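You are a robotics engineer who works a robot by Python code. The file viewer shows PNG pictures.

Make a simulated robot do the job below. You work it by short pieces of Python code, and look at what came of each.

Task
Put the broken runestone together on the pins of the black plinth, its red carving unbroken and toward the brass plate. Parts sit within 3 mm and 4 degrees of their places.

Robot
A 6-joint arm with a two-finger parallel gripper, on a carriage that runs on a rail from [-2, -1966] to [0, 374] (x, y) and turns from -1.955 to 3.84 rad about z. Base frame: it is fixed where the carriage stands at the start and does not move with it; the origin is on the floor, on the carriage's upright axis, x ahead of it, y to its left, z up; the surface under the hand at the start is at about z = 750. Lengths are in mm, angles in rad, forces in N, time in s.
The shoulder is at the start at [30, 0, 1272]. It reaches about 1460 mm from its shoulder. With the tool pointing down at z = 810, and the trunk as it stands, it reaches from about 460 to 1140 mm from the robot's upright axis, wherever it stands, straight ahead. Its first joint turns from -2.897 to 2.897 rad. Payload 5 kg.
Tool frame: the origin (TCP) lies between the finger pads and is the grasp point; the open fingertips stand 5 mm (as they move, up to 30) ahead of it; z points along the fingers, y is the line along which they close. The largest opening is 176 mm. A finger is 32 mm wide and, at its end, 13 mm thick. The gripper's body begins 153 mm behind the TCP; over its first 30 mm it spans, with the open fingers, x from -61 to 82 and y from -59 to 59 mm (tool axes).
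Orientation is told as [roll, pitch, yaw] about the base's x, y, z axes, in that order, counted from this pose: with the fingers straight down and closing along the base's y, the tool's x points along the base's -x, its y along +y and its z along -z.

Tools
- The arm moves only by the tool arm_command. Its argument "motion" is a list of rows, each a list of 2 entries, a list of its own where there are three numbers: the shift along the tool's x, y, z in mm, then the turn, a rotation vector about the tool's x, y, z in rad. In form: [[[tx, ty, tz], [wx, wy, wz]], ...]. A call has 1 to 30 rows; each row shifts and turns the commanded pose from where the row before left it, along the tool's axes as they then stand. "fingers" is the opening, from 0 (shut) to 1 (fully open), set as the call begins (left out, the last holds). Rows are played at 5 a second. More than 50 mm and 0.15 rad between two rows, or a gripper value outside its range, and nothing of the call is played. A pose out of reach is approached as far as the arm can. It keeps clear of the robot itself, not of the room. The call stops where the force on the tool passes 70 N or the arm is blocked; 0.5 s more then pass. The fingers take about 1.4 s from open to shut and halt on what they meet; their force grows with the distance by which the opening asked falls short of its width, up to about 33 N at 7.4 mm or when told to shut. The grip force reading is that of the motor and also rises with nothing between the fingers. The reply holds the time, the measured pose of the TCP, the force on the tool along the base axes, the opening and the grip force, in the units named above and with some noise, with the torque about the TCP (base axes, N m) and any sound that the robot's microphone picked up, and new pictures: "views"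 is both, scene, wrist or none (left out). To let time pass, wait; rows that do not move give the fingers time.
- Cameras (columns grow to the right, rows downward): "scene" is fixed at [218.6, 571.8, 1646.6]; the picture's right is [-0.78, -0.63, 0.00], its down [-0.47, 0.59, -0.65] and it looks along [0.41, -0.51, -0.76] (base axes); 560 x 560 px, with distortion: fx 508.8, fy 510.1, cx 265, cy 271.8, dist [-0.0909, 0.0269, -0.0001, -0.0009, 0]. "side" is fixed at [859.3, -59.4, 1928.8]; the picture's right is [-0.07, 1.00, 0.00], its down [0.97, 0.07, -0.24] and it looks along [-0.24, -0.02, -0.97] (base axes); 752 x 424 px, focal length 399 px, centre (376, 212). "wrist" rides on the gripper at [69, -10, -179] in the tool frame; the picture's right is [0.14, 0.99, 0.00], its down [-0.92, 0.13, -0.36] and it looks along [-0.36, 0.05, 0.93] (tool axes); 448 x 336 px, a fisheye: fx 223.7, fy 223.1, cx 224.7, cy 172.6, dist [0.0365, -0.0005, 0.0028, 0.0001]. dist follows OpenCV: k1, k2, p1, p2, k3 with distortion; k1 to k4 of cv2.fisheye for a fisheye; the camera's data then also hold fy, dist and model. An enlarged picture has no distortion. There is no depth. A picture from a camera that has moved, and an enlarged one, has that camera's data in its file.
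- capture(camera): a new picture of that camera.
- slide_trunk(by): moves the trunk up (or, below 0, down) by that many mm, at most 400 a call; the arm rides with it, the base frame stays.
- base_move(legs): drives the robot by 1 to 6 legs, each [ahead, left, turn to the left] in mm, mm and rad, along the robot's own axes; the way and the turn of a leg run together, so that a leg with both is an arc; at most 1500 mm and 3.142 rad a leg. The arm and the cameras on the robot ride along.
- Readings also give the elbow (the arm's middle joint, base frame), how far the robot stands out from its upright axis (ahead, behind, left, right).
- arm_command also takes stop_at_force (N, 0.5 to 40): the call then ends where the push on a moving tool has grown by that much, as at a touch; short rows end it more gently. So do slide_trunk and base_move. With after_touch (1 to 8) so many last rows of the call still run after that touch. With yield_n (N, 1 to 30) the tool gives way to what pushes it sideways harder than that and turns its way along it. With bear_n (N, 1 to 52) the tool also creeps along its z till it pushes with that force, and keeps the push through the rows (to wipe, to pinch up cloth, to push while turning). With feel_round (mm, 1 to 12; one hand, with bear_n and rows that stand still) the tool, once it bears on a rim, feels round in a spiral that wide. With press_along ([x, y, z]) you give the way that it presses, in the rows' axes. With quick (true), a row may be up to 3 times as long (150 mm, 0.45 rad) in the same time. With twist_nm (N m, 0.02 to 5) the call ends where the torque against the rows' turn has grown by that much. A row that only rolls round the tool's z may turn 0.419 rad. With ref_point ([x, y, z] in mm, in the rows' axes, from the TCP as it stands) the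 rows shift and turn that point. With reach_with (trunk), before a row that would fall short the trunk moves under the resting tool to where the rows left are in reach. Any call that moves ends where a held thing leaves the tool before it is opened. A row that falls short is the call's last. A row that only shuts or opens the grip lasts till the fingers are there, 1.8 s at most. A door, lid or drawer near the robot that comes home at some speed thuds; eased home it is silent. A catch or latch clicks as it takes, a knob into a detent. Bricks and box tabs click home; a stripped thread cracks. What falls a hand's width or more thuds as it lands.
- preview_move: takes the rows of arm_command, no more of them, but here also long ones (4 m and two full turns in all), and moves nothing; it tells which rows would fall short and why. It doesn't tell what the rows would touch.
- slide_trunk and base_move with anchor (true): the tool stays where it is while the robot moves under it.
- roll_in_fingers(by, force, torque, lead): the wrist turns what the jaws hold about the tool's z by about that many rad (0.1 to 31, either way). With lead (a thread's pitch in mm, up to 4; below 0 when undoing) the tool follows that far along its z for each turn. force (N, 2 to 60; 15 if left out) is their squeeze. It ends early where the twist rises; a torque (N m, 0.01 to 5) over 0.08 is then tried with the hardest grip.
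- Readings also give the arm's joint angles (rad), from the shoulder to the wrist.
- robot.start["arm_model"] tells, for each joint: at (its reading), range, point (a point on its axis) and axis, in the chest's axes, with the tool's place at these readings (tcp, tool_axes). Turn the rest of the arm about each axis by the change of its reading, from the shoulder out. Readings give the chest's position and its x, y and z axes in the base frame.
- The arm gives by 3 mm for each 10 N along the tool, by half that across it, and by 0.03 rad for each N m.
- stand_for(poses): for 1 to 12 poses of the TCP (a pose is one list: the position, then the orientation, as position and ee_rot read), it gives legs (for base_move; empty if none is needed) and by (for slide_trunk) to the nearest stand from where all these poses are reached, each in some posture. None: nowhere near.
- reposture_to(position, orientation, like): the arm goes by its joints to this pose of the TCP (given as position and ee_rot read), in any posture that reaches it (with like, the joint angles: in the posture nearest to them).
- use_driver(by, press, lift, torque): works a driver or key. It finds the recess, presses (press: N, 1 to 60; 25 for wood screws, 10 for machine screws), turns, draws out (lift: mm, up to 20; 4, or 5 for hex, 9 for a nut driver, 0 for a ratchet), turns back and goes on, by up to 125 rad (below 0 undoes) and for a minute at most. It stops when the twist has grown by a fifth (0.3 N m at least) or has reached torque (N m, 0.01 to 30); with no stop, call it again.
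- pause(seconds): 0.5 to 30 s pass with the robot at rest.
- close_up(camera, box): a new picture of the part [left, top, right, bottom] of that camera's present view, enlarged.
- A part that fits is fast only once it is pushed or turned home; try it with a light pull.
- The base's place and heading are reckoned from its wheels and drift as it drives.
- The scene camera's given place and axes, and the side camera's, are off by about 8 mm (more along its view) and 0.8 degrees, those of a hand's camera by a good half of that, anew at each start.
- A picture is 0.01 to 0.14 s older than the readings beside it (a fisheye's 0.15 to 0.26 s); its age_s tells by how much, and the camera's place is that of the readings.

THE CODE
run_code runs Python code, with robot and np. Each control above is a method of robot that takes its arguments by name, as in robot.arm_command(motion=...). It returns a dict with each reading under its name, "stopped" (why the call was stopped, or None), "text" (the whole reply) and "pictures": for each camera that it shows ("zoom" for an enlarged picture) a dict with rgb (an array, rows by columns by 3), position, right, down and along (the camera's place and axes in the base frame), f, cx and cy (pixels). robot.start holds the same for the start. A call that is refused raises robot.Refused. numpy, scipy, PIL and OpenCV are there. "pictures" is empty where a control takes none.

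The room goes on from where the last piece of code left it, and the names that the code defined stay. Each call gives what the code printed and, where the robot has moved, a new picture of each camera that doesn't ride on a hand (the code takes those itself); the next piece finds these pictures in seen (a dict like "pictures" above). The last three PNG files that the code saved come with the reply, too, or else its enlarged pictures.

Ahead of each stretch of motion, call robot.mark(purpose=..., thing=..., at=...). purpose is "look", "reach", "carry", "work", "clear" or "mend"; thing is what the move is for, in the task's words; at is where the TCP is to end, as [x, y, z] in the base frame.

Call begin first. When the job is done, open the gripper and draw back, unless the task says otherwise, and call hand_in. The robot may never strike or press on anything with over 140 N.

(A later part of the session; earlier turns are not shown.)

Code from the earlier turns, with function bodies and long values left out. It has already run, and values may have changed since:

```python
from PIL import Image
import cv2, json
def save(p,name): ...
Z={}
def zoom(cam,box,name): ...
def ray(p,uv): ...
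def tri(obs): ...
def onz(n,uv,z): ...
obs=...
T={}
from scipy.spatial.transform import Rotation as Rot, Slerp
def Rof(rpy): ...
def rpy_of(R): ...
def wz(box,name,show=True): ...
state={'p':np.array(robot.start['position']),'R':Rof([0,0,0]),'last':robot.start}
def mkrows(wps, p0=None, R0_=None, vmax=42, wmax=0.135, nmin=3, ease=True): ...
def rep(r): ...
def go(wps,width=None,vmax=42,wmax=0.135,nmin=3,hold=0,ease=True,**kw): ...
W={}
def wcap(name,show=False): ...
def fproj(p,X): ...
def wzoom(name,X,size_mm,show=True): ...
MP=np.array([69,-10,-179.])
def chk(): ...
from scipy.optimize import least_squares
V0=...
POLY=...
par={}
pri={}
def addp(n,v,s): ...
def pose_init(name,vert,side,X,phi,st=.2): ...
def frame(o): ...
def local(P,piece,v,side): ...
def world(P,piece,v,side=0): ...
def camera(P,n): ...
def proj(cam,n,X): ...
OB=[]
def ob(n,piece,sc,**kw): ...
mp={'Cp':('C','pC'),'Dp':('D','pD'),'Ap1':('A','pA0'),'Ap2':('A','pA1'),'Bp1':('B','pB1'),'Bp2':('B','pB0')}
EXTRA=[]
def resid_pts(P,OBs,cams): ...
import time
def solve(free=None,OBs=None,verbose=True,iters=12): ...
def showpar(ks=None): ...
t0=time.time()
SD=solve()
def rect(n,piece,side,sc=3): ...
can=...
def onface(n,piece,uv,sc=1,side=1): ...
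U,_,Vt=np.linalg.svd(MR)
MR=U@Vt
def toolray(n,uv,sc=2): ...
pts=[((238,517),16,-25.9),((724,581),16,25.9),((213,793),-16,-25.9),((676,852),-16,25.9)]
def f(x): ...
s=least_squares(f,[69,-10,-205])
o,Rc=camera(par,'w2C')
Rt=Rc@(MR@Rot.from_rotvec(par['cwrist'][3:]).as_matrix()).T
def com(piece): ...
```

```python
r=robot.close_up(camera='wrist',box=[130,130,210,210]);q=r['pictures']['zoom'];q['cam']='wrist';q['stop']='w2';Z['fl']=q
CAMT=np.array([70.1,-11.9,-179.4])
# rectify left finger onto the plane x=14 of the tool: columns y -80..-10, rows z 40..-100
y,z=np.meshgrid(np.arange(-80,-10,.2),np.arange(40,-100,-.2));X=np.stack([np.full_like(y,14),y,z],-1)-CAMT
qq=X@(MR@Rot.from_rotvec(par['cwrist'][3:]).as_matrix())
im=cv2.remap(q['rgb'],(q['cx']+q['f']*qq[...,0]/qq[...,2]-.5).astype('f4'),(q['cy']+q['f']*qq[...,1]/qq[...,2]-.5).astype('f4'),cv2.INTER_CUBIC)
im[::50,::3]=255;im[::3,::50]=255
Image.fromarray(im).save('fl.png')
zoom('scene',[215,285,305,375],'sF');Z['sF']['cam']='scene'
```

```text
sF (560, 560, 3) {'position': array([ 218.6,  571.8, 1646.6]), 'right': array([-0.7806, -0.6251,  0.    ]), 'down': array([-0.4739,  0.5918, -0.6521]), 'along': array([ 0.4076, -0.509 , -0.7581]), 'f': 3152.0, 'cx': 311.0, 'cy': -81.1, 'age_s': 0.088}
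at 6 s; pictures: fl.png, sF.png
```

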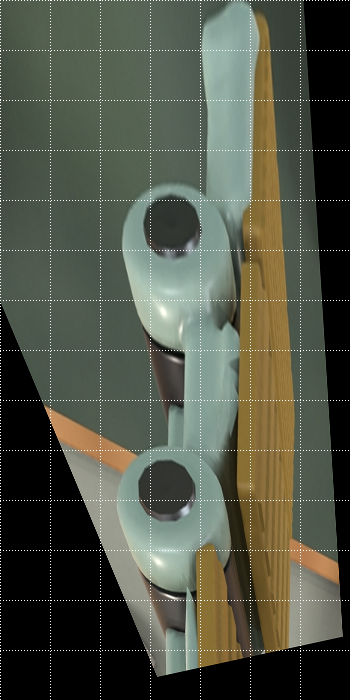

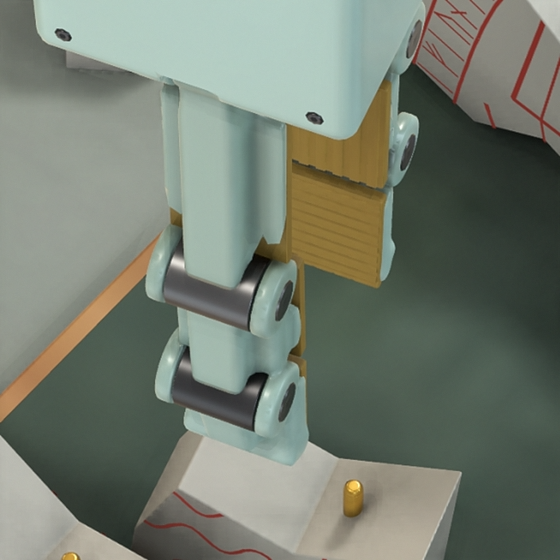

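```python
robot.mark(purpose='reach',thing='bottom right piece of the runestone',at=[513.5,193.4,817.5])
r=go([([514,193.2,870],[0,0,0.2796]),([513.5,193.4,817.5],[0,0,0.2796])],width=45,vmax=25,hold=1)
p=wcap('w3');print(p['position'])
wzoom('w3C',[515,190,812],115)
wzoom('w3D',[428,288,815],130)
```

```text
8 rows; cmd [513.5 193.4 817.5] [0.     0.     0.2796]
{'stopped': None, 'time_s': 8.4, 'position': [513.8, 193.9, 817.8], 'ee_rot': [0.0, -0.001, 0.275], 'wrist_force': [-0.9, 0.6, -0.1], 'ft_torque': [-0.01, 0.03, -0.01], 'gripper_width': 45.2, 'gripper_force': 0.1, 'joint angles': [-0.379, 0.932, 0.0, 2.363, -0.002, -0.154, 0.105]}
  > joints allow a turn about the tool's z of: [2.967, -3.142]
  > trunk travel left (down, up): [-239.0, 111.0]
[450.  164.3 997.2]
w3C [156, 121, 286, 219] (448, 448, 3) 739.4
w3D [292, 81, 423, 179] (448, 448, 3) 473.8
at 8 s; pictures: scene, side, w3C.png, w3D.png
```

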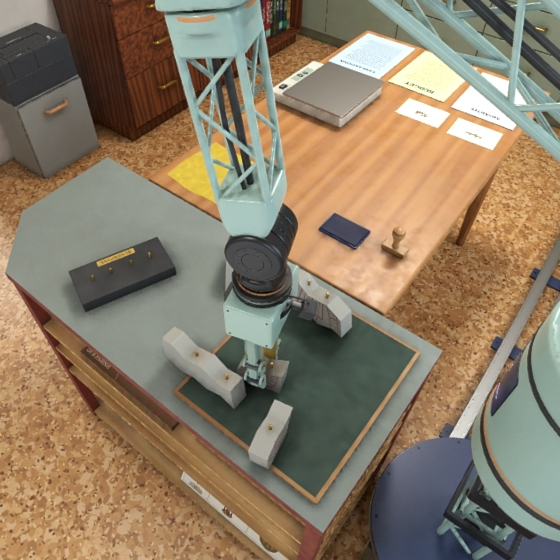

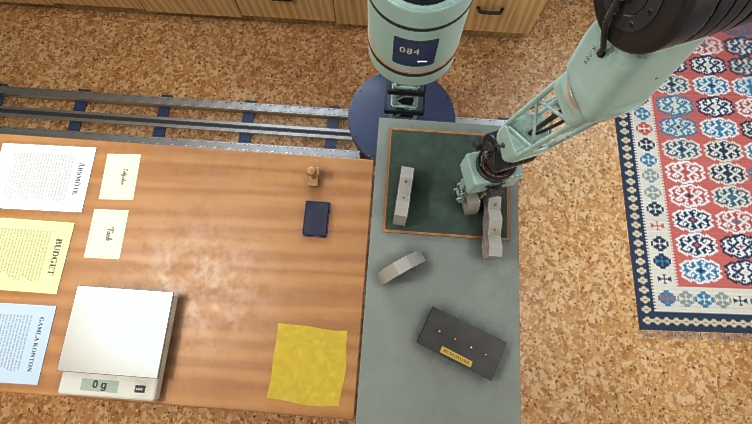

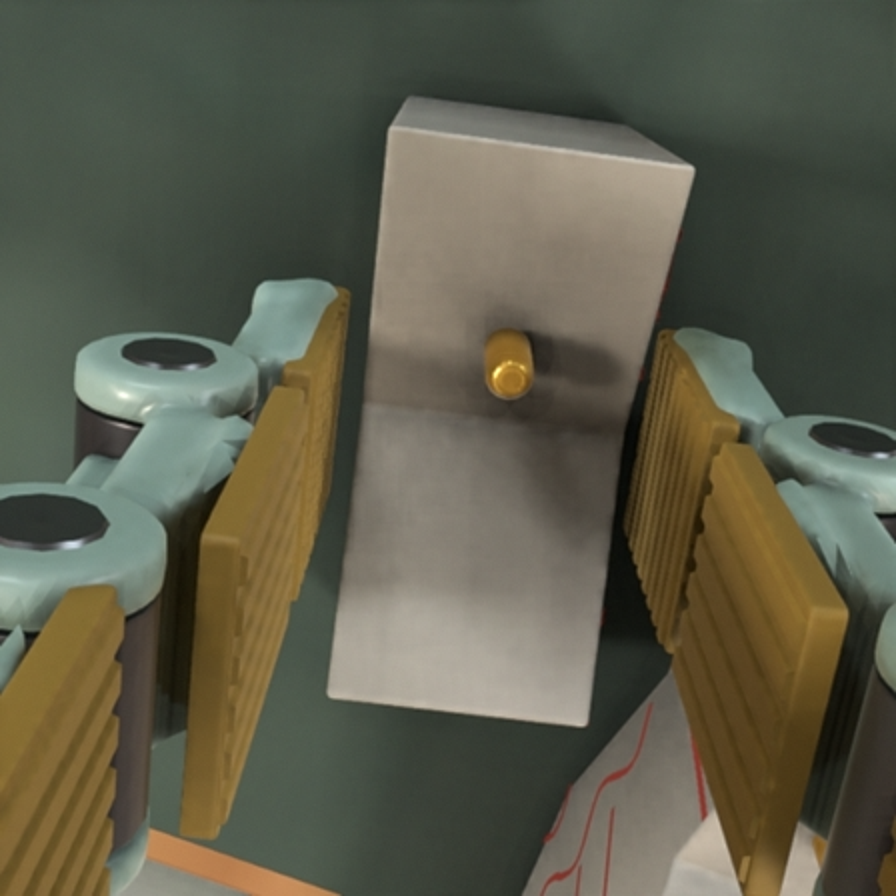

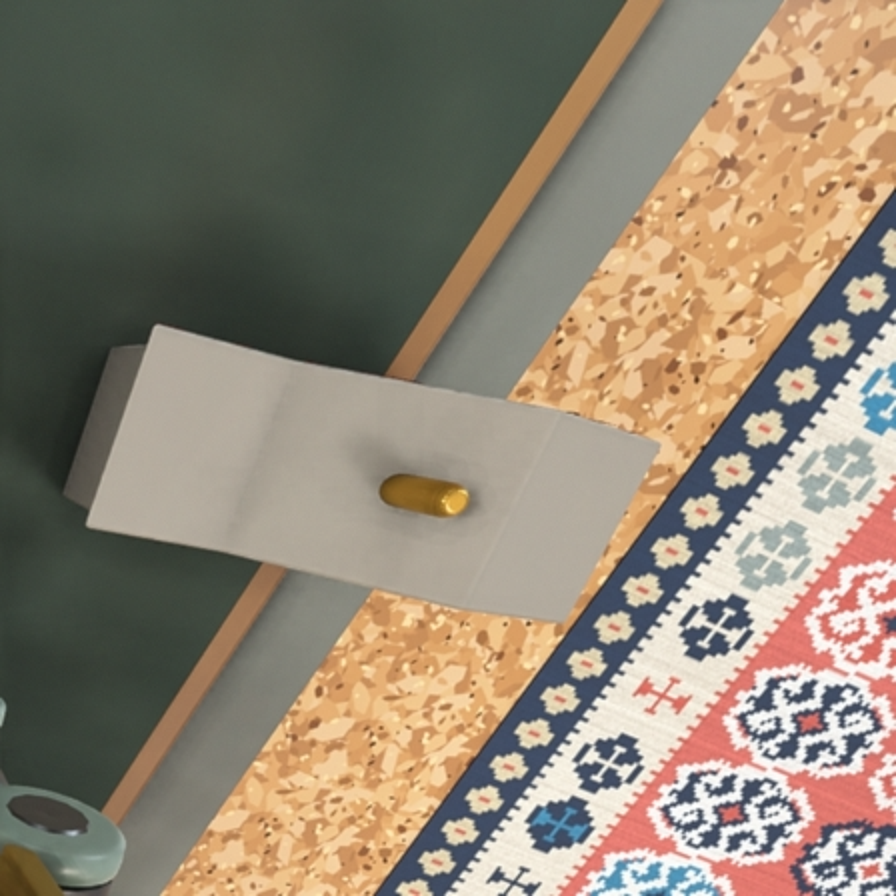

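```python
def newstop(s): addp('s'+s,[0]*6,[1.3]*3+[.003]*3)
newstop('w3')
ob('w3C','C',2,b1_5=(388,126),f1_5=(695,168),b1_4=(363,403),f1_4=(623,432),b1_3=(327,697),f1_3=(588,726),pC=(511,379),bBR=(409,96),fBR=(627,125))
ob('w3D','D',2,f1_3=(156,324),b1_3=(86,525),f1_2=(294,362),b1_2=(226,550),f1_1=(562,410),b1_1=(464,607),f1_0=(659,440),b1_0=(555,622),pD=(457,499),fBS=(111,348),bBS=(64,493))
pri['cwrist']=(np.r_[MR.T@(CAMT-MP),0,0,0],np.array([.6,1,1.5,.006,.006,.006]))
SD=solve();showpar(['cwrist','sw1','sw2','sw3','oC','oD','oP','vBR','vBS','v1_5','v1_4','v1_3','vpC','t'])
wzoom('w3A',[530,0,810],190,False)
ZERO=[[0,0,0],[0,0,0]]
def grip(width,n=3):
    r=robot.arm_command(motion=[ZERO]*n,fingers=width/176);state['last']=r;rep(r);return r
r=grip(20,2)
p=wcap('w4');print(p['position'])
wzoom('w4C',[515,190,812],115)
```

```text
it 5 cost 188.6 median px 0.74 n 292
  big ('sD', 'D', '1_2', 1) [-0.1  2.6]
  big ('sD', 'D', '1_0', 1) [-2.   2.4]
  big ('sA', 'A', '3_4', -1) [ 0.  -3.3]
  big ('sB', 'B', '1_4', -1) [1.3 2.4]
  big ('sB', 'B', '1_5', -1) [ 2.6 -0.1]
  big ('w1B', 'B', '1_3', 1) [-0.1 -2.7]
  big ('w0a', 'E', '3_0', -1) [-2.9 -0.7]
  big ('w0a', 'P', 'c3', 0) [2.5 1. ]
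  big ('dE', 'E', '3_0', 1) [-2.5  0.8]
  big ('w3D', 'D', '1_0', -1) [ 3.8 -1.2]
cwrist [-1.7587 -0.9414 -0.8056  0.007  -0.0012  0.0065] [0.5937 0.9694 1.4337 0.0022 0.0021 0.0025]
sw1 [ 0.8468  2.0848 -0.0182 -0.0047  0.0022 -0.0053] [0.7708 0.7531 0.7412 0.0017 0.0017 0.0016]
sw2 [-1.7936 -1.3383 -0.115   0.0005 -0.      0.0013] [0.8292 0.8326 0.7443 0.0017 0.0017 0.0015]
sw3 [ 1.5099 -0.1872  0.0223  0.0018  0.0016  0.0011] [0.8708 0.8605 0.8063 0.0021 0.0021 0.0017]
oC [557.2104 204.6619 756.946    1.85    -0.0013  -0.0003] [1.456  1.2215 1.8821 0.0027 0.0027 0.002 ]
oD [431.7749 247.8046 756.783    3.3525  -0.0023  -0.0016] [1.4751 1.2928 1.9106 0.0026 0.0053 0.0021]
oP [933.1932 184.0783 777.5695  -0.3836  -0.0005  -0.0005] [1.8524 1.5887 1.9853 0.0026 0.0016 0.0019]
vBR [84.2 -0. ] [0.29 0.01]
vBS [-7.83  0.  ] [0.27 0.01]
v1_5 [88.8 68.9] [0.31 0.41]
v1_4 [49.41 51.26] [0.24 0.4 ]
v1_3 [11.76 64.82] [0.2  0.38]
vpC [61.29 70.52] [0.29 0.44]
t [35.27] [0.1]
w3A [0, 51, 162, 173] (448, 448, 3) 319.6
{'stopped': None, 'time_s': 9.4, 'position': [513.7, 193.8, 817.8], 'ee_rot': [0.001, -0.001, 0.275], 'wrist_force': [0.0, -1.2, 0.5], 'ft_torque': [-0.03, -0.02, 0.02], 'gripper_width': 36.2, 'gripper_force': 32.6, 'joint angles': [-0.379, 0.932, 0.0, 2.363, -0.01, -0.154, 0.113]}
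  > mean force: [-0.21, -0.16, -0.13]
  > joints allow a turn about the tool's z of: [2.967, -3.142]
  > trunk travel left (down, up): [-239.0, 111.0]
[449.9 163.9 997.2]
w4C [156, 121, 286, 219] (448, 448, 3) 739.4
at 9 s; pictures: scene, side, w4C.png
```

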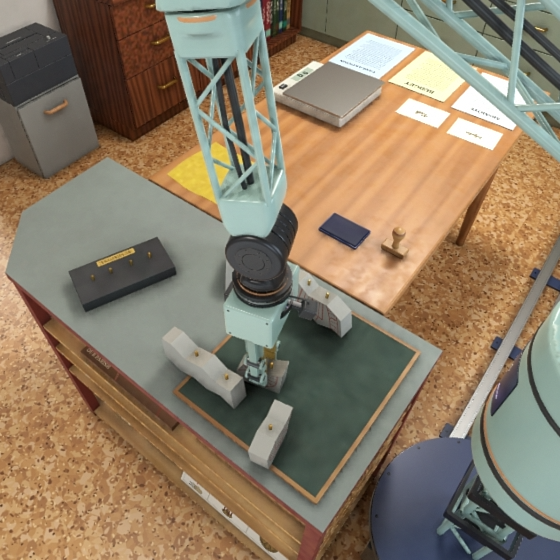

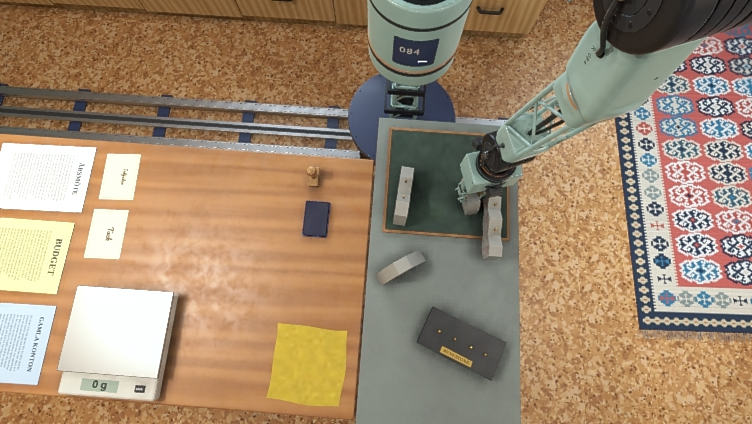

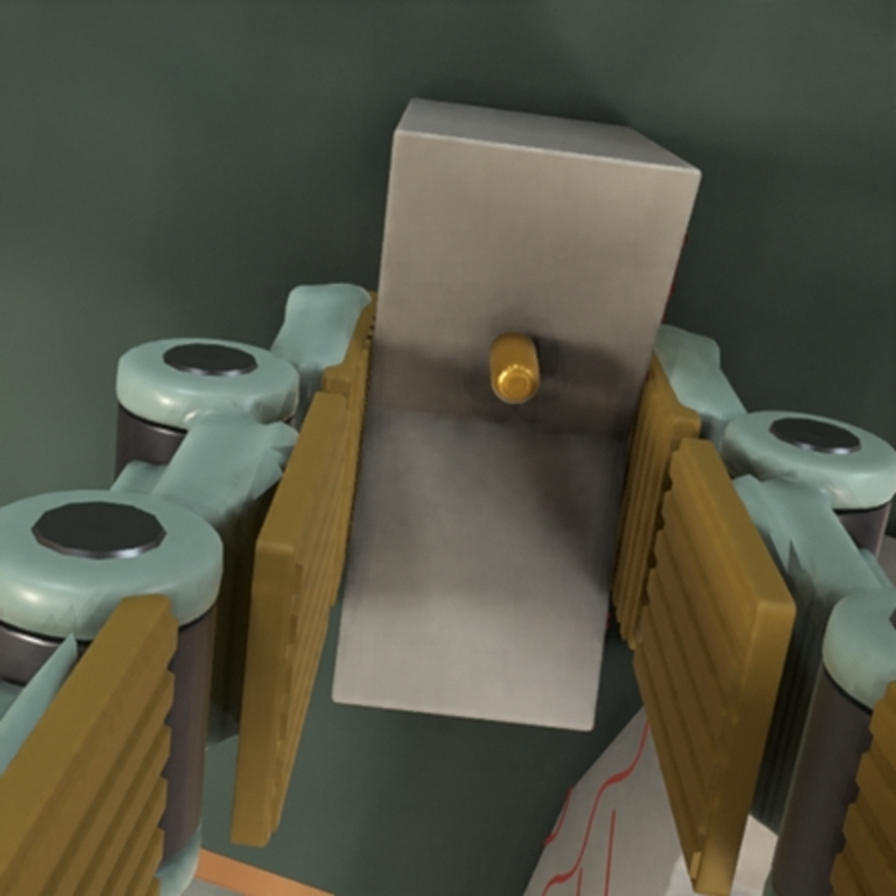

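```python
wps=[([513.5,193.4,885],[0,0,0.2796]),([540,195,925],[0,0,0.15]),([835,217,922],[0,0,-1.75])]
rows,_,_=mkrows(wps,vmax=35);print(len(rows),robot.preview_move(motion=rows)['text'])
robot.mark(purpose='carry',thing='bottom right piece of the runestone',at=[950,226,838.5])
r=go(wps,vmax=35,hold=2)
p=wcap('w5',True);print(p['position'])
wzoom('w5C',np.array(r['position'])+[0,0,-10],115)
wzoom('w5P',[933,184,785],250)
```

```text
20 every row is in reach
22 rows; cmd [835. 217. 922.] [ 0.    0.   -1.75]
{'stopped': None, 'time_s': 14.0, 'position': [834.1, 216.5, 923.3], 'ee_rot': [-0.002, 0.004, -1.746], 'wrist_force': [0.1, 0.4, -2.2], 'ft_torque': [0.02, 0.02, -0.01], 'gripper_width': 36.2, 'gripper_force': 32.6, 'joint angles': [-0.26, 0.92, 0.0, 1.66, 0.007, 0.559, 2.0]}
  > mean force: [0.47, 0.12, -2.26]
  > joints allow a turn about the tool's z of: [0.873, -4.887]
  > trunk travel left (down, up): [-239.0, 111.0]
[ 837.2  284.1 1102.1]
w5C [159, 119, 288, 215] (448, 448, 3) 743.5
w5P [209, 96, 370, 217] (448, 448, 3) 527.4
at 14 s; pictures: scene, side, w5.png, w5C.png, w5P.png
```

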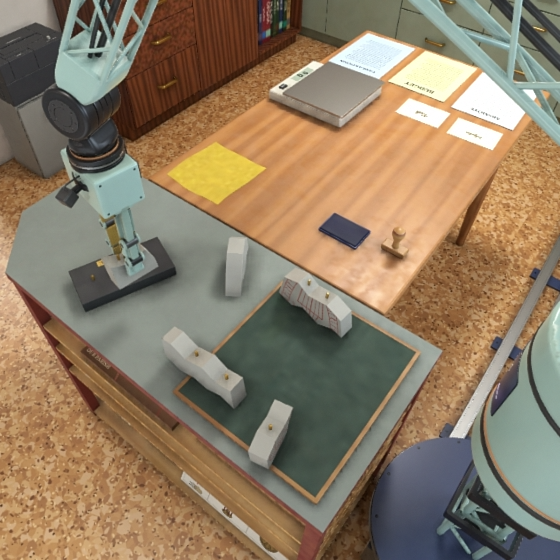

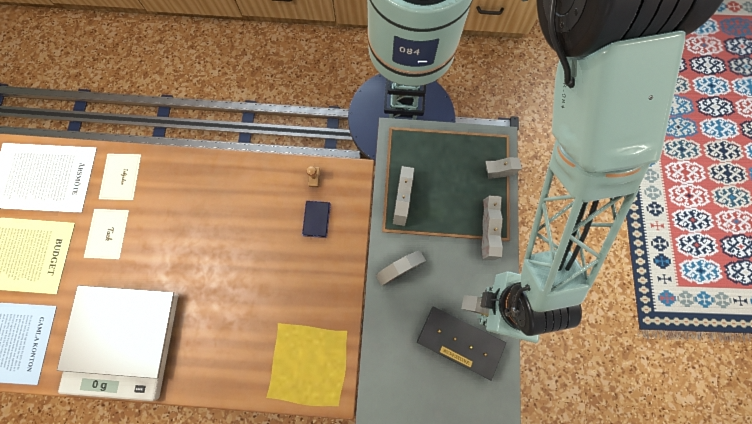

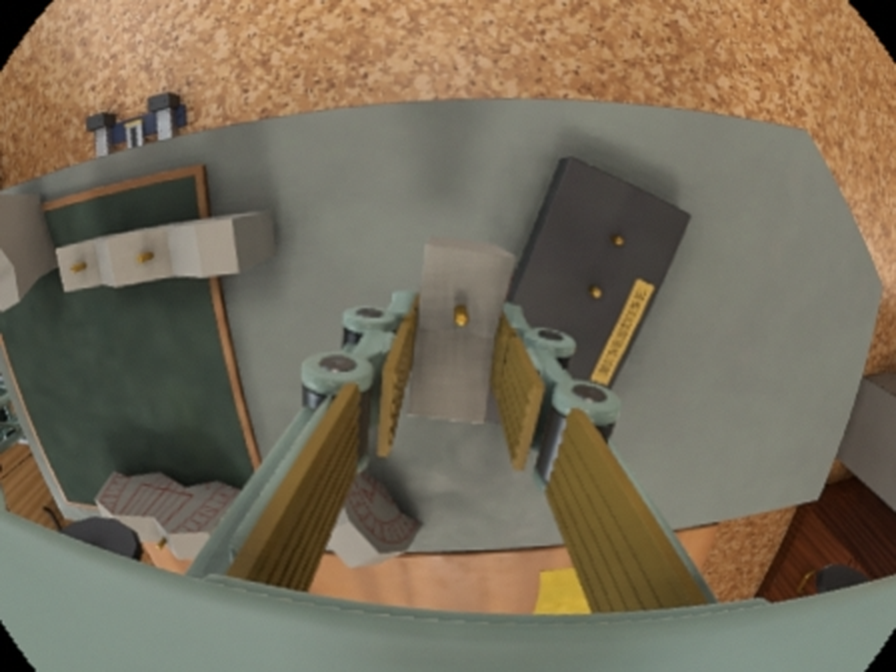

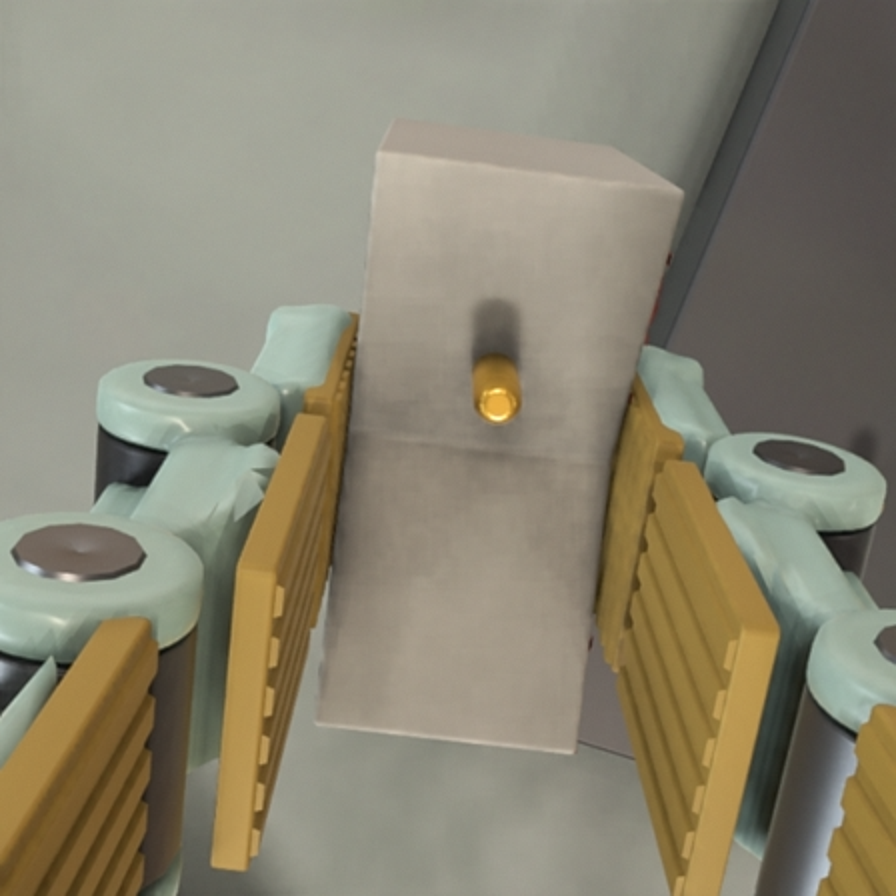

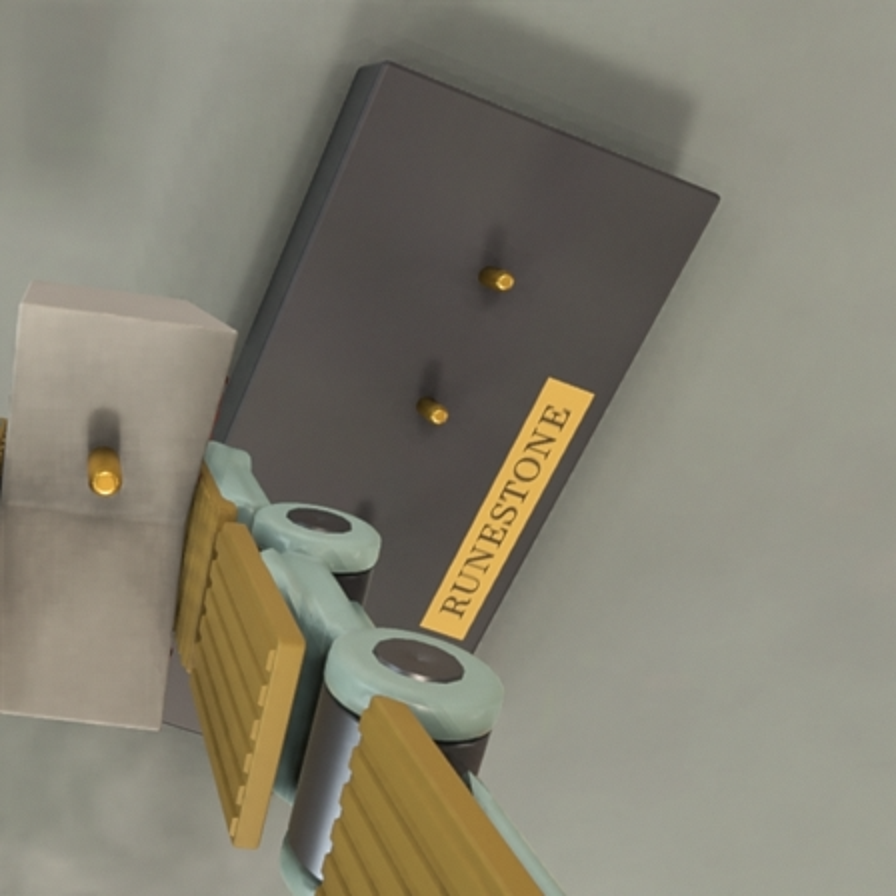

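```python
wzoom('w5P2',[950,225,785],120)
wzoom('w5B',[630,260,810],220)
zoom('scene',[60,225,180,320],'s5');Z['s5']['cam']='scene'
```

```text
w5P2 [263, 100, 341, 159] (448, 448, 3) 1084.1
w5B [15, 69, 152, 172] (448, 448, 3) 414.8
s5 (560, 560, 3) {'position': array([ 218.6,  571.8, 1646.6]), 'right': array([-0.7806, -0.6251,  0.    ]), 'down': array([-0.4739,  0.5918, -0.6521]), 'along': array([ 0.4076, -0.509 , -0.7581]), 'f': 2321.1, 'cx': 948.4, 'cy': 276.6, 'age_s': 0.082}
at 14 s; pictures: w5P2.png, w5B.png, s5.png
```

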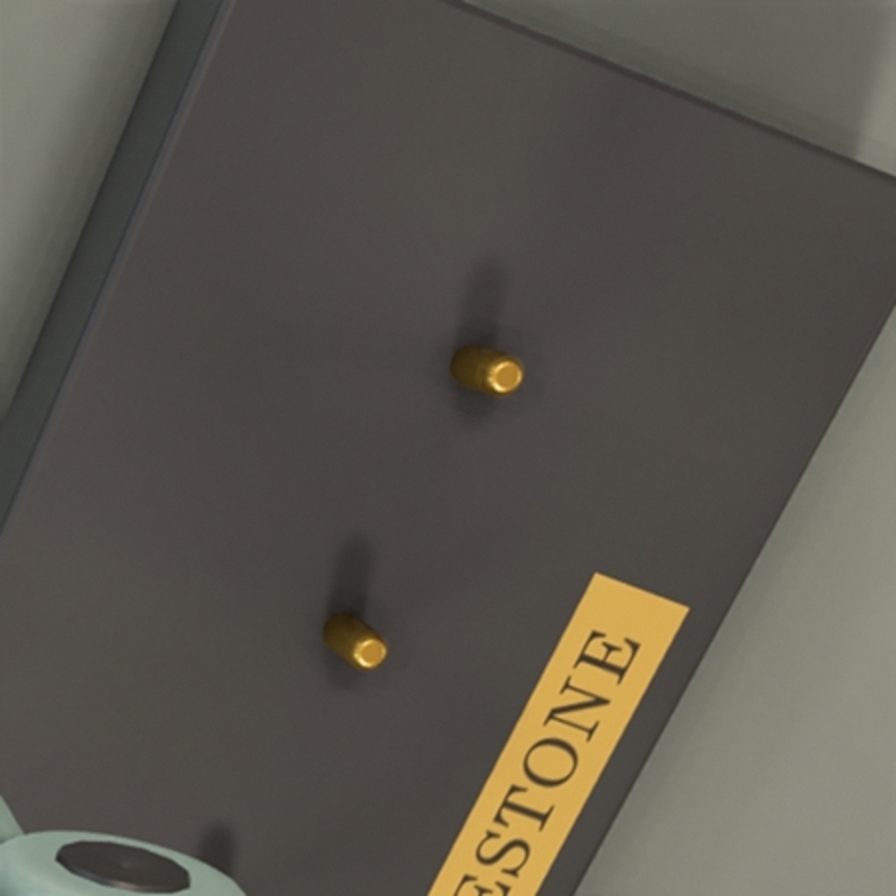

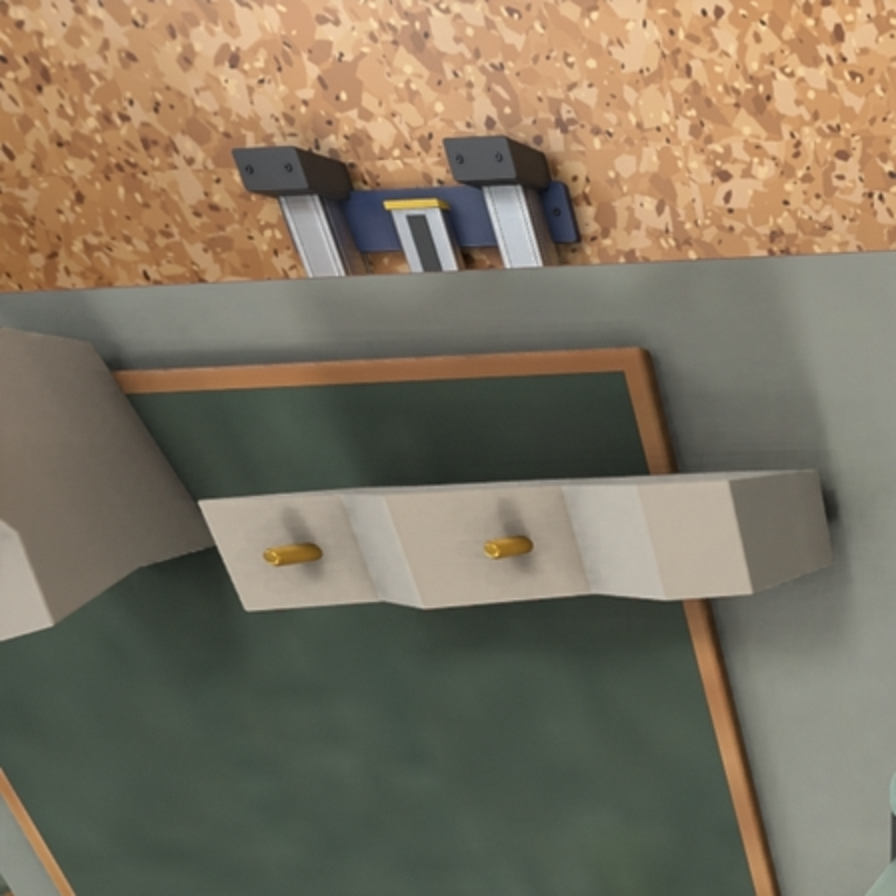

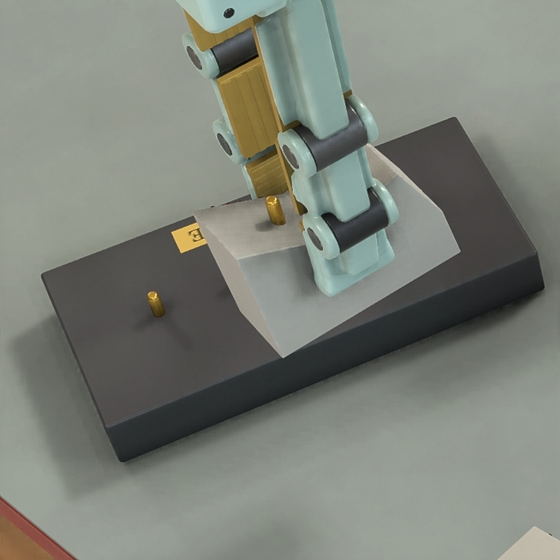

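```python
addp('pl2',[40,35,47,0.3],[5,5,5,.4])
FLIP={}
def toolpose(P,s):
    p=W[s];Rc=np.c_[p['right'],p['down'],p['along']];U,_,Vt=np.linalg.svd(Rc);Rc=U@Vt;c=P['s'+s]
    R=Rot.from_rotvec(c[3:]).as_matrix()@Rc@MR.T;return np.array(p['position'])+c[:3]-R@MP,R
def inhand(P,name):
    h=P['h'+name];f=FLIP[name];N=np.c_[[f,0,0],[0,0,-1],[0,f,0]];return h[:3],N@Rot.from_rotvec(h[3:]).as_matrix()
def getframe(P,piece):
    if '@' in piece:
        name,s=piece.split('@');p,R=toolpose(P,s);O,M=inhand(P,name);return p+R@O,R@M
    return frame(P['o'+piece])
_local=local
def local(P,piece,v,side):
    if piece[0]=='P' and v[0]=='q':
        q=P['pl2'];sa,i={'q1':(1,1),'q2':(1,2),'q3':(-1,2),'q4':(-1,1)}[v];return np.array([sa*q[0],q[3],q[i]])
    return _local(P,piece,v,side)
def world(P,piece,v,side=0):
    O,M=getframe(P,piece);return O+M@local(P,piece,v,side)
def resid_pts(P,OBs,cams):
    fr={};out=[]
    for n,piece,v,side,uv in OBs:
        if n not in cams: cams[n]=camera(P,n)
        if piece not in fr: fr[piece]=getframe(P,piece)
        O,M=fr[piece];out.append(proj(cams[n],n,O+M@local(P,piece,v,side))-uv)
    return np.array(out).reshape(-1,2)
def deps(n,piece,v):
    ks=['c'+Z[n]['cam']]+(['s'+Z[n]['stop']] if Z[n]['cam']=='wrist' else [])+(['pl','pl2'] if piece[0]=='P' else ['v'+v,'t'])
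    if '@' in piece: a,b=piece.split('@');ks+=['h'+a,'s'+b]
    else: ks.append('o'+piece)
    return set(ks)
def solve(free=None,OBs=None,verbose=True,iters=12):
    global COV,IDX
    free=list(par) if free is None else free;OBs=OB if OBs is None else OBs
    idx=np.cumsum([0]+[len(par[k]) for k in free]);N=idx[-1]
    dep={k:[] for k in free}
    for i,(n,piece,v,side,uv) in enumerate(OBs):
        for k in deps(n,piece,v):
            if k in dep: dep[k].append(i)
    ex=lambda P:np.concatenate([[(P['vBL'][0]+P['vBR'][0])*100]]+[np.atleast_1d(e(P)) for e in EXTRA])
    for it in range(iters):
        cams={};r=resid_pts(par,OBs,cams);e0=ex(par);J=np.zeros((len(OBs),2,N));Je=np.zeros((len(e0),N))
        for i,k in enumerate(free):
            sub=[OBs[j] for j in dep[k]]
            for j in range(len(par[k])):
                P=dict(par);P[k]=par[k].copy();P[k][j]+=1e-6
                if sub: J[dep[k],:,idx[i]+j]=(resid_pts(P,sub,{} if k[0] in 'cs' else cams)-r[dep[k]])/1e-6
                Je[:,idx[i]+j]=(ex(P)-e0)/1e-6
        e=np.linalg.norm(r,axis=1);w=1/0.7/(1+(e/1.5)**2)**.5
        x=np.concatenate([par[k] for k in free]);m=np.concatenate([pri[k][0] for k in free]);sg=np.concatenate([pri[k][1] for k in free])
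        A=np.vstack([(J*w[:,None,None]).reshape(-1,N),Je,np.diag(1/sg)]);b=np.concatenate([(r*w[:,None]).ravel(),e0,(x-m)/sg])
        H=A.T@A;dx=-np.linalg.solve(H,A.T@b);x=x+dx
        for i,k in enumerate(free): par[k]=x[idx[i]:idx[i+1]]
        COV=np.linalg.inv(H);sd=np.sqrt(np.diag(COV));IDX={k:idx[i] for i,k in enumerate(free)}
        if np.max(np.abs(dx)/sd)<.03: break
    r=resid_pts(par,OBs,{});e=np.linalg.norm(r,axis=1)
    print('it',it,'cost',round(b@b/2,1),'median px',np.median(e).round(2),'n',len(e))
    if verbose:
        for o,rr,ee in zip(OBs,r,e):
            if ee>(2.5 if o[0] in NEW else 4): print('  big',o[:4],rr.round(1))
    return {k:sd[idx[i]:idx[i+1]] for i,k in enumerate(free)}
def showpar(ks=None):
    for k in (ks or par): print(k,par[k].round(4 if k[0] in 'csoh' else 2),SD[k].round(4 if k[0] in 'csoh' else 2) if k in SD else '')
def rel(P,a,b,at=np.zeros(3)):
    # pose of a in b's frame: displacement of the point 'at', rotation vector (about a,h,n)
    Oa,Ma=getframe(P,a);Ob,Mb=getframe(P,b);return np.r_[Mb.T@(Oa+Ma@at-Ob)-at,Rot.from_matrix(Mb.T@Ma).as_rotvec()]
def with_sd(fn):
    f0=fn(par);J=np.zeros((len(f0),len(COV)))
    for k,i in IDX.items():
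        for j in range(len(par[k])):
            P=dict(par);P[k]=par[k].copy();P[k][j]+=1e-6;J[:,i+j]=(fn(P)-f0)/1e-6
    return f0,np.sqrt(np.diag(J@COV@J.T))
def grabbed(name,s,flip):
    FLIP[name]=flip;p,R=toolpose(par,s);O,M=frame(par['o'+name]);N=np.c_[[flip,0,0],[0,0,-1],[0,flip,0]]
    addp('h'+name,np.r_[R.T@(O-p),Rot.from_matrix(N.T@R.T@M).as_rotvec()],[9,9,9,.05,.05,.05])
    c=np.r_[com(name)[0],0]
    EXTRA.append(lambda P:rel(P,name+'@'+s,name,c)/np.array([.4,.4,3,.012,.03,.003]))
newstop('w4');newstop('w5');grabbed('C','w4',1)
EXTRA.append(lambda P:(P['sw4']-P['sw3'])/np.array([.3]*3+[.001]*3))
ob('w4C','C@w4',2,b1_5=(394,130),f1_5=(701,171),b1_3=(332,702),f1_3=(593,730),pC=(516,383),bBR=(412,99),fBR=(629,127))
ob('w5C','C@w5',2,b1_5=(376,151),f1_5=(684,191),b1_3=(315,724),f1_3=(576,753),pC=(498,403),bBR=(393,119),fBR=(611,147),b1_4=(349,431),f1_4=(610,463))
ob('s5','C@w5',1,bBR=(283,357),bBS=(460,251),bK=(443,212),b1_5=(238,258),f1_5=(194,211),pC=(273,200))
ob('w5P','P',2,P1=(505,281),P2=(438,416),c4=(386,63),c1=(719,197),q1=(549,378),q2=(594,393),q3=(463,640),q4=(420,626))
ob('w5P2','P',2,P1=(507,375),P2=(371,653),q1=(596,573),q2=(689,607))
ob('sP','P',1,q1=(181,252),q2=(171,232),q3=(343,167),q4=(353,187))
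ob('dP','P',1,q1=(414,307),q2=(403,335),q3=(251,259),q4=(263,231))
ob('w1P','P',2,q4=(213,380),q3=(173,412),q2=(408,560),q1=(449,529))
ob('w5B','B',2,b2_0=(199,501),f2_0=(246,610),b2_1=(341,491),f2_1=(383,600),b2_2=(386,489),f2_2=(423,608),b2_3=(562,483),f2_3=(591,592),b2_4=(638,477),f2_4=(666,600),b2_5=(727,476),f2_5=(751,594),b1_5=(814,470),f1_5=(833,564),pB0=(271,556),pB1=(491,548))
NEW=['w4C','w5C','s5','w5P','w5P2','w5B','w1P','sP','dP']
SD=solve();showpar(['cwrist','sw1','sw2','sw3','sw5','hC','oP','pl','pl2','t'])
def target(name,base,s,off=(0,0,0),P=None):
    # commanded pose that puts the held piece at base's frame (+off), from the stop s with its command cmd
    P=P or par
    Ob,Mb=getframe(P,base);Oh,Mh=inhand(P,name);R=Mb@Mh.T;p=Ob+Mb@np.array(off,float)-R@Oh
    return p,R
p,R=target('C','P','w5');print('model target',p,rpy_of(R))
for s in('w2','w3','w5'):
    p,R=toolpose(par,s);print(s,p,rpy_of(R),'read',W[s]['tcp'],W[s]['rpy'])
```

```text
it 9 cost 219.8 median px 0.71 n 354
  big ('w3D', 'D', '1_0', -1) [ 3.8 -1.1]
  big ('w5B', 'B', '2_2', -1) [-1.8  2.4]
  big ('w5B', 'B', '2_4', -1) [-1.   3.2]
cwrist [-2.0126 -1.0457 -0.8671  0.0083 -0.0003  0.007 ] [0.5142 0.7711 1.3012 0.0017 0.0016 0.0022]
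sw1 [ 0.6695  2.0545  0.1623 -0.0052  0.0018 -0.0058] [0.7169 0.7036 0.6389 0.0016 0.0015 0.0013]
sw2 [-1.8888 -1.3217  0.1758  0.0002 -0.0005  0.0008] [0.6811 0.7042 0.5963 0.0016 0.0016 0.0013]
sw3 [ 1.2053 -0.1724  0.2494  0.0016  0.0005  0.0007] [0.6784 0.6922 0.6294 0.0017 0.0017 0.0014]
sw5 [-0.4922  0.494  -0.6975  0.0018 -0.001   0.001 ] [1.0554 1.0867 0.6982 0.0021 0.0022 0.0014]
hC [-43.7372   0.0183  60.7169   0.0047   0.0034   0.    ] [0.7788 0.6506 1.471  0.0025 0.0026 0.0033]
oP [932.6737 183.5346 777.5747  -0.3835  -0.0003  -0.0008] [1.0653 1.0303 1.6959 0.0022 0.0015 0.0018]
pl [109.1   53.8   13.93   0.03  66.26  23.99 -23.92 -69.93] [0.26 0.18 0.27 0.19 0.22 0.17 0.26 0.29]
pl2 [45.   32.21 48.01  0.73] [0.13 0.23 0.24 0.26]
t [35.3] [0.08]
model target [948.8598 224.1898 838.276 ] [ 0.0055 -0.0003 -1.9577]
w2 [517.2446 189.4695 920.3826] [ 0.     -0.0015  0.2758] read [516.2 191.1 920.2] [ 0.    -0.001  0.275]
w3 [514.8067 192.8829 818.4802] [ 0.0022 -0.0001  0.2752] read [513.8 193.9 817.8] [ 0.    -0.001  0.275]
w5 [834.8815 215.6769 922.1008] [ 0.0004  0.0045 -1.7438] read [834.1 216.5 923.3] [-0.002  0.004 -1.746]
at 14 s; pictures: none, as the robot has not moved
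```

```python
r=go([([935,224.5,890],[0.004,0,-1.94]),([948.5,225.3,860],[0.004,0,-1.958])],vmax=25,hold=2)
p=wcap('w6');print(p['position'])
wzoom('w6C',np.array(r['position'])+[5,10,-20],190)
zoom('scene',[55,215,180,320],'s6');Z['s6']['cam']='scene'
zoom('side',[395,300,535,385],'d6');Z['d6']['cam']='side'
```

```text
10 rows; cmd [948.5 225.3 860. ] [ 0.004  0.    -1.958]
{'stopped': None, 'time_s': 16.1, 'position': [949.4, 225.4, 861.6], 'ee_rot': [0.007, 0.003, -1.959], 'wrist_force': [-1.0, -0.1, -1.9], 'ft_torque': [-0.04, -0.03, -0.02], 'gripper_width': 36.2, 'gripper_force': 32.8, 'joint angles': [-0.241, 1.112, 0.0, 1.318, -0.003, 0.705, 2.203]}
  > mean force: [0.28, -0.11, -2.47]
  > joints allow a turn about the tool's z of: [0.698, -5.061]
  > trunk travel left (down, up): [-239.0, 111.0]
[ 966.1  292.1 1039.2]
w6C [122, 75, 329, 230] (448, 448, 3) 424.7
s6 (560, 560, 3) {'position': array([ 218.6,  571.8, 1646.6]), 'right': array([-0.7806, -0.6251,  0.    ]), 'down': array([-0.4739,  0.5918, -0.6521]), 'along': array([ 0.4076, -0.509 , -0.7581]), 'f': 2226.1, 'cx': 932.5, 'cy': 299.0, 'age_s': 0.114}
d6 (424, 752, 3) {'position': array([ 859.3,  -59.4, 1928.8]), 'right': array([-0.0731,  0.9973,  0.    ]), 'down': array([ 0.9692,  0.071 , -0.236 ]), 'along': array([-0.2354, -0.0172, -0.9717]), 'f': 1989.3, 'cx': -68.0, 'cy': -439.0, 'age_s': 0.094}
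at 16 s; pictures: scene, side, w6C.png, s6.png, d6.png
```

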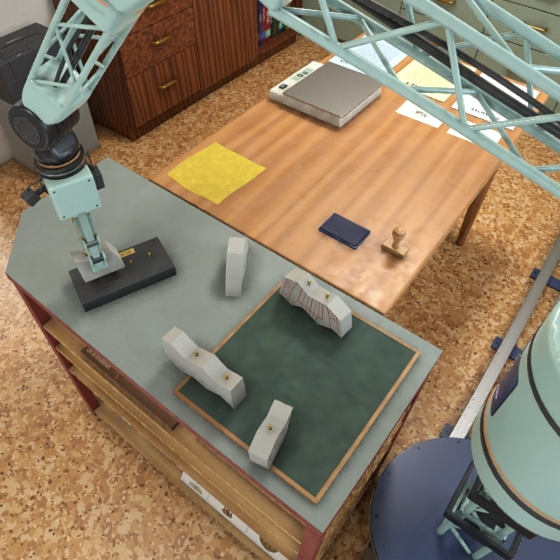

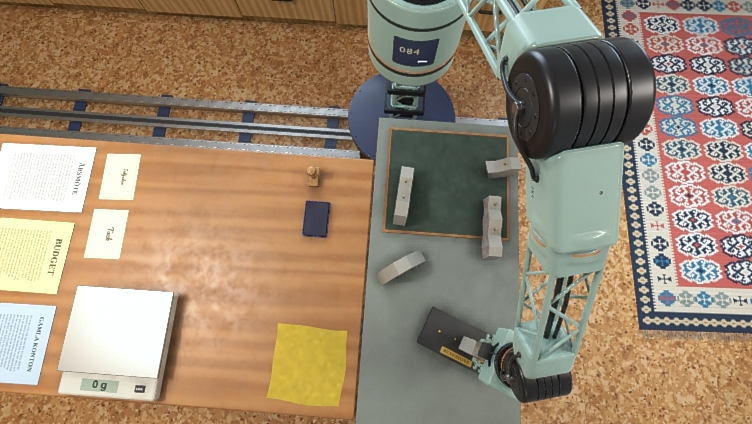

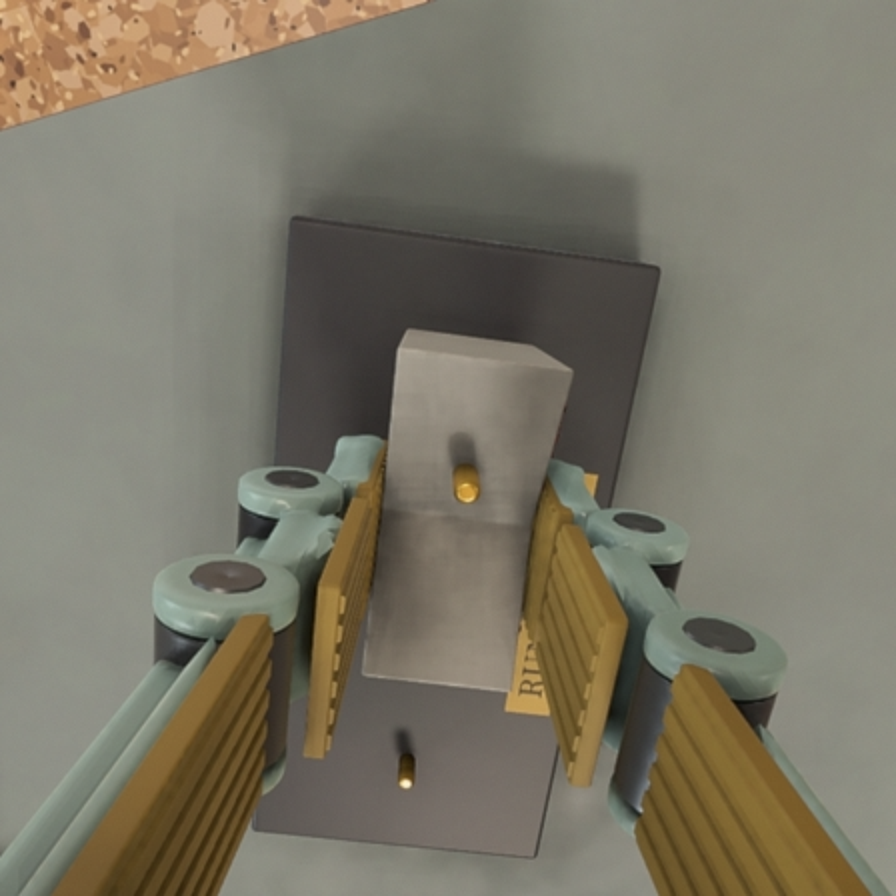

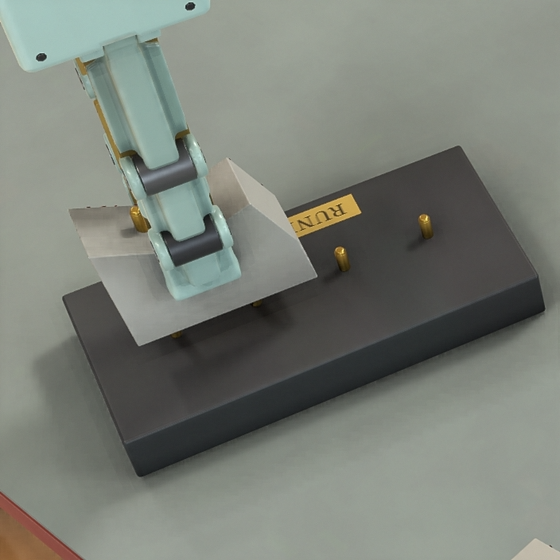

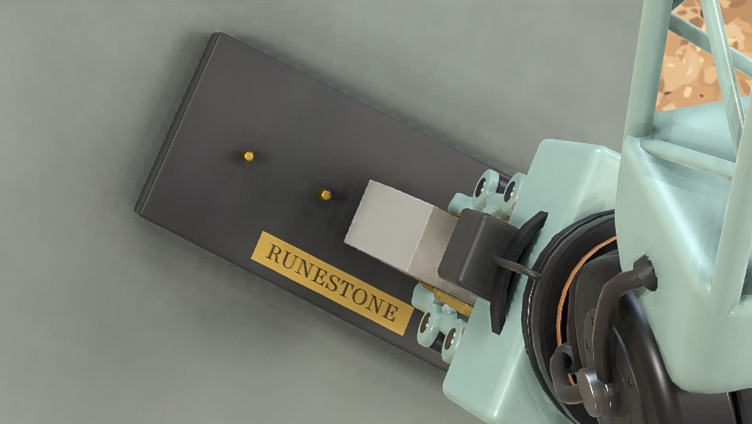

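```python
newstop('w6')
ob('w6C','C@w6',2,b1_5=(398,347),f1_5=(573,370),b1_3=(363,675),f1_3=(512,691),pC=(467,491),bBR=(408,329),fBR=(532,345))
ob('w6C','P',2,c4=(291,217),c1=(660,267),c3=(252,830),c2=(536,857),P4=(406,783),q2=(599,475),q4=(505,711))
ob('s6','C@w6',1,bBR=(137,346),bBS=(318,276),bK=(298,236),b1_5=(90,257),f1_5=(68,208),f1_3=(229,157))
ob('s6','P',1,P3=(340,251),P4=(424,218),q3=(351,194),q4=(361,213))
ob('d6','C@w6',1,b1_3=(436,207),f1_3=(405,274),bK=(371,180),fK=(344,242))
NEW=['w6C','s6','d6']
SD=solve();showpar(['cwrist','sw5','sw6','hC','oP'])
print(with_sd(lambda P:rel(P,'C@w6','P',np.array([45.,0,0]))))
p,R=toolpose(par,'w6');print(p,rpy_of(R))
```

```text
it 4 cost 238.5 median px 0.7 n 382
  big ('s6', 'C@w6', 'K', -1) [-0.4  3.8]
  big ('d6', 'C@w6', '1_3', -1) [-4.   0.1]
  big ('d6', 'C@w6', 'K', -1) [16.9  7.9]
  big ('d6', 'C@w6', 'K', 1) [17.5  9.2]
cwrist [-2.0812 -1.0227 -0.8581  0.0078 -0.0007  0.0068] [0.4908 0.7426 1.2833 0.0015 0.0015 0.002 ]
sw5 [-0.3202  0.4204 -0.4537  0.0019 -0.0022  0.0007] [0.8604 0.8427 0.6098 0.0019 0.002  0.0013]
sw6 [-0.2712  0.2027 -0.5679  0.0004  0.0014  0.0016] [0.9561 0.9239 0.7105 0.002  0.0024 0.0019]
hC [-43.866   -0.1141  60.7774   0.005    0.0035   0.0005] [0.666  0.5726 1.4432 0.0023 0.0024 0.0032]
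oP [933.0769 183.2813 777.8544  -0.3837  -0.0002  -0.0006] [0.8343 0.8321 1.6196 0.002  0.0014 0.0018]
(array([ 0.6141, 21.0485,  0.5647, -0.0007, -0.0002,  0.0014]), array([0.2282, 0.4271, 0.2322, 0.0034, 0.0021, 0.0036]))
[950.117  224.3284 859.6499] [ 0.0063  0.0007 -1.9582]
at 16 s; pictures: none, as the robot has not moved
```

```python
OB[:]=[(o[0],o[1],'BS',o[3],o[4]) if o[:3]==('d6','C@w6','K') else o for o in OB if o[:3]!=('s6','C@w6','K')]
SD=solve();d,_=with_sd(lambda P:rel(P,'C@w6','P',np.array([45.,0,0])));print(d)
OP,MPl=frame(par['oP'])
p0=state['p']-MPl@np.array([d[0],0,d[2]]);e=rpy_of(state['R'])
robot.mark(purpose='carry',thing='bottom right piece of the runestone',at=(p0-[0,0,21]).round(1).tolist())
r=go([(p0-[0,0,3],e),(p0-[0,0,24],e)],vmax=3,ease=False,stop_at_force=8)
p=wcap('w7');print(p['position'])
wzoom('w7C',np.array(r['position'])+[5,10,-20],190)
zoom('scene',[55,215,180,320],'s7');Z['s7']['cam']='scene'
```

```text
it 3 cost 232.9 median px 0.7 n 381
  big ('d6', 'C@w6', '1_3', -1) [-3.6 -0.3]
[ 0.6833 21.2239  0.3911 -0.0003 -0.0011  0.0014]
9 rows; cmd [947.9 224.8 836. ] [ 0.004  0.    -1.958]
{'stopped': "stopped in row 9: the force on the tool changed by as much as was asked; the commanded pose now lies on the row's line, as far along as the tool got", 'time_s': 18.5, 'position': [948.8, 224.2, 839.5], 'ee_rot': [0.005, -0.003, -1.959], 'wrist_force': [0.3, -1.4, -2.6], 'ft_torque': [-0.03, -0.08, 0.05], 'gripper_width': 36.2, 'gripper_force': 32.2, 'joint angles': [-0.241, 1.136, 0.0, 1.309, -0.009, 0.693, 2.206]}
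  > joints allow a turn about the tool's z of: [0.698, -5.061]
  > trunk travel left (down, up): [-239.0, 111.0]
  > stopped in row 9: the force on the tool changed by as much as was asked; the commanded pose now lies on the row's line, as far along as the tool got
[ 966.5  291.4 1018.4]
w7C [123, 76, 328, 229] (448, 448, 3) 430.2
s7 (560, 560, 3) {'position': array([ 218.6,  571.8, 1646.6]), 'right': array([-0.7806, -0.6251,  0.    ]), 'down': array([-0.4739,  0.5918, -0.6521]), 'along': array([ 0.4076, -0.509 , -0.7581]), 'f': 2226.1, 'cx': 932.5, 'cy': 299.0, 'age_s': 0.067}
at 19 s; pictures: scene, side, w7C.png, s7.png
```

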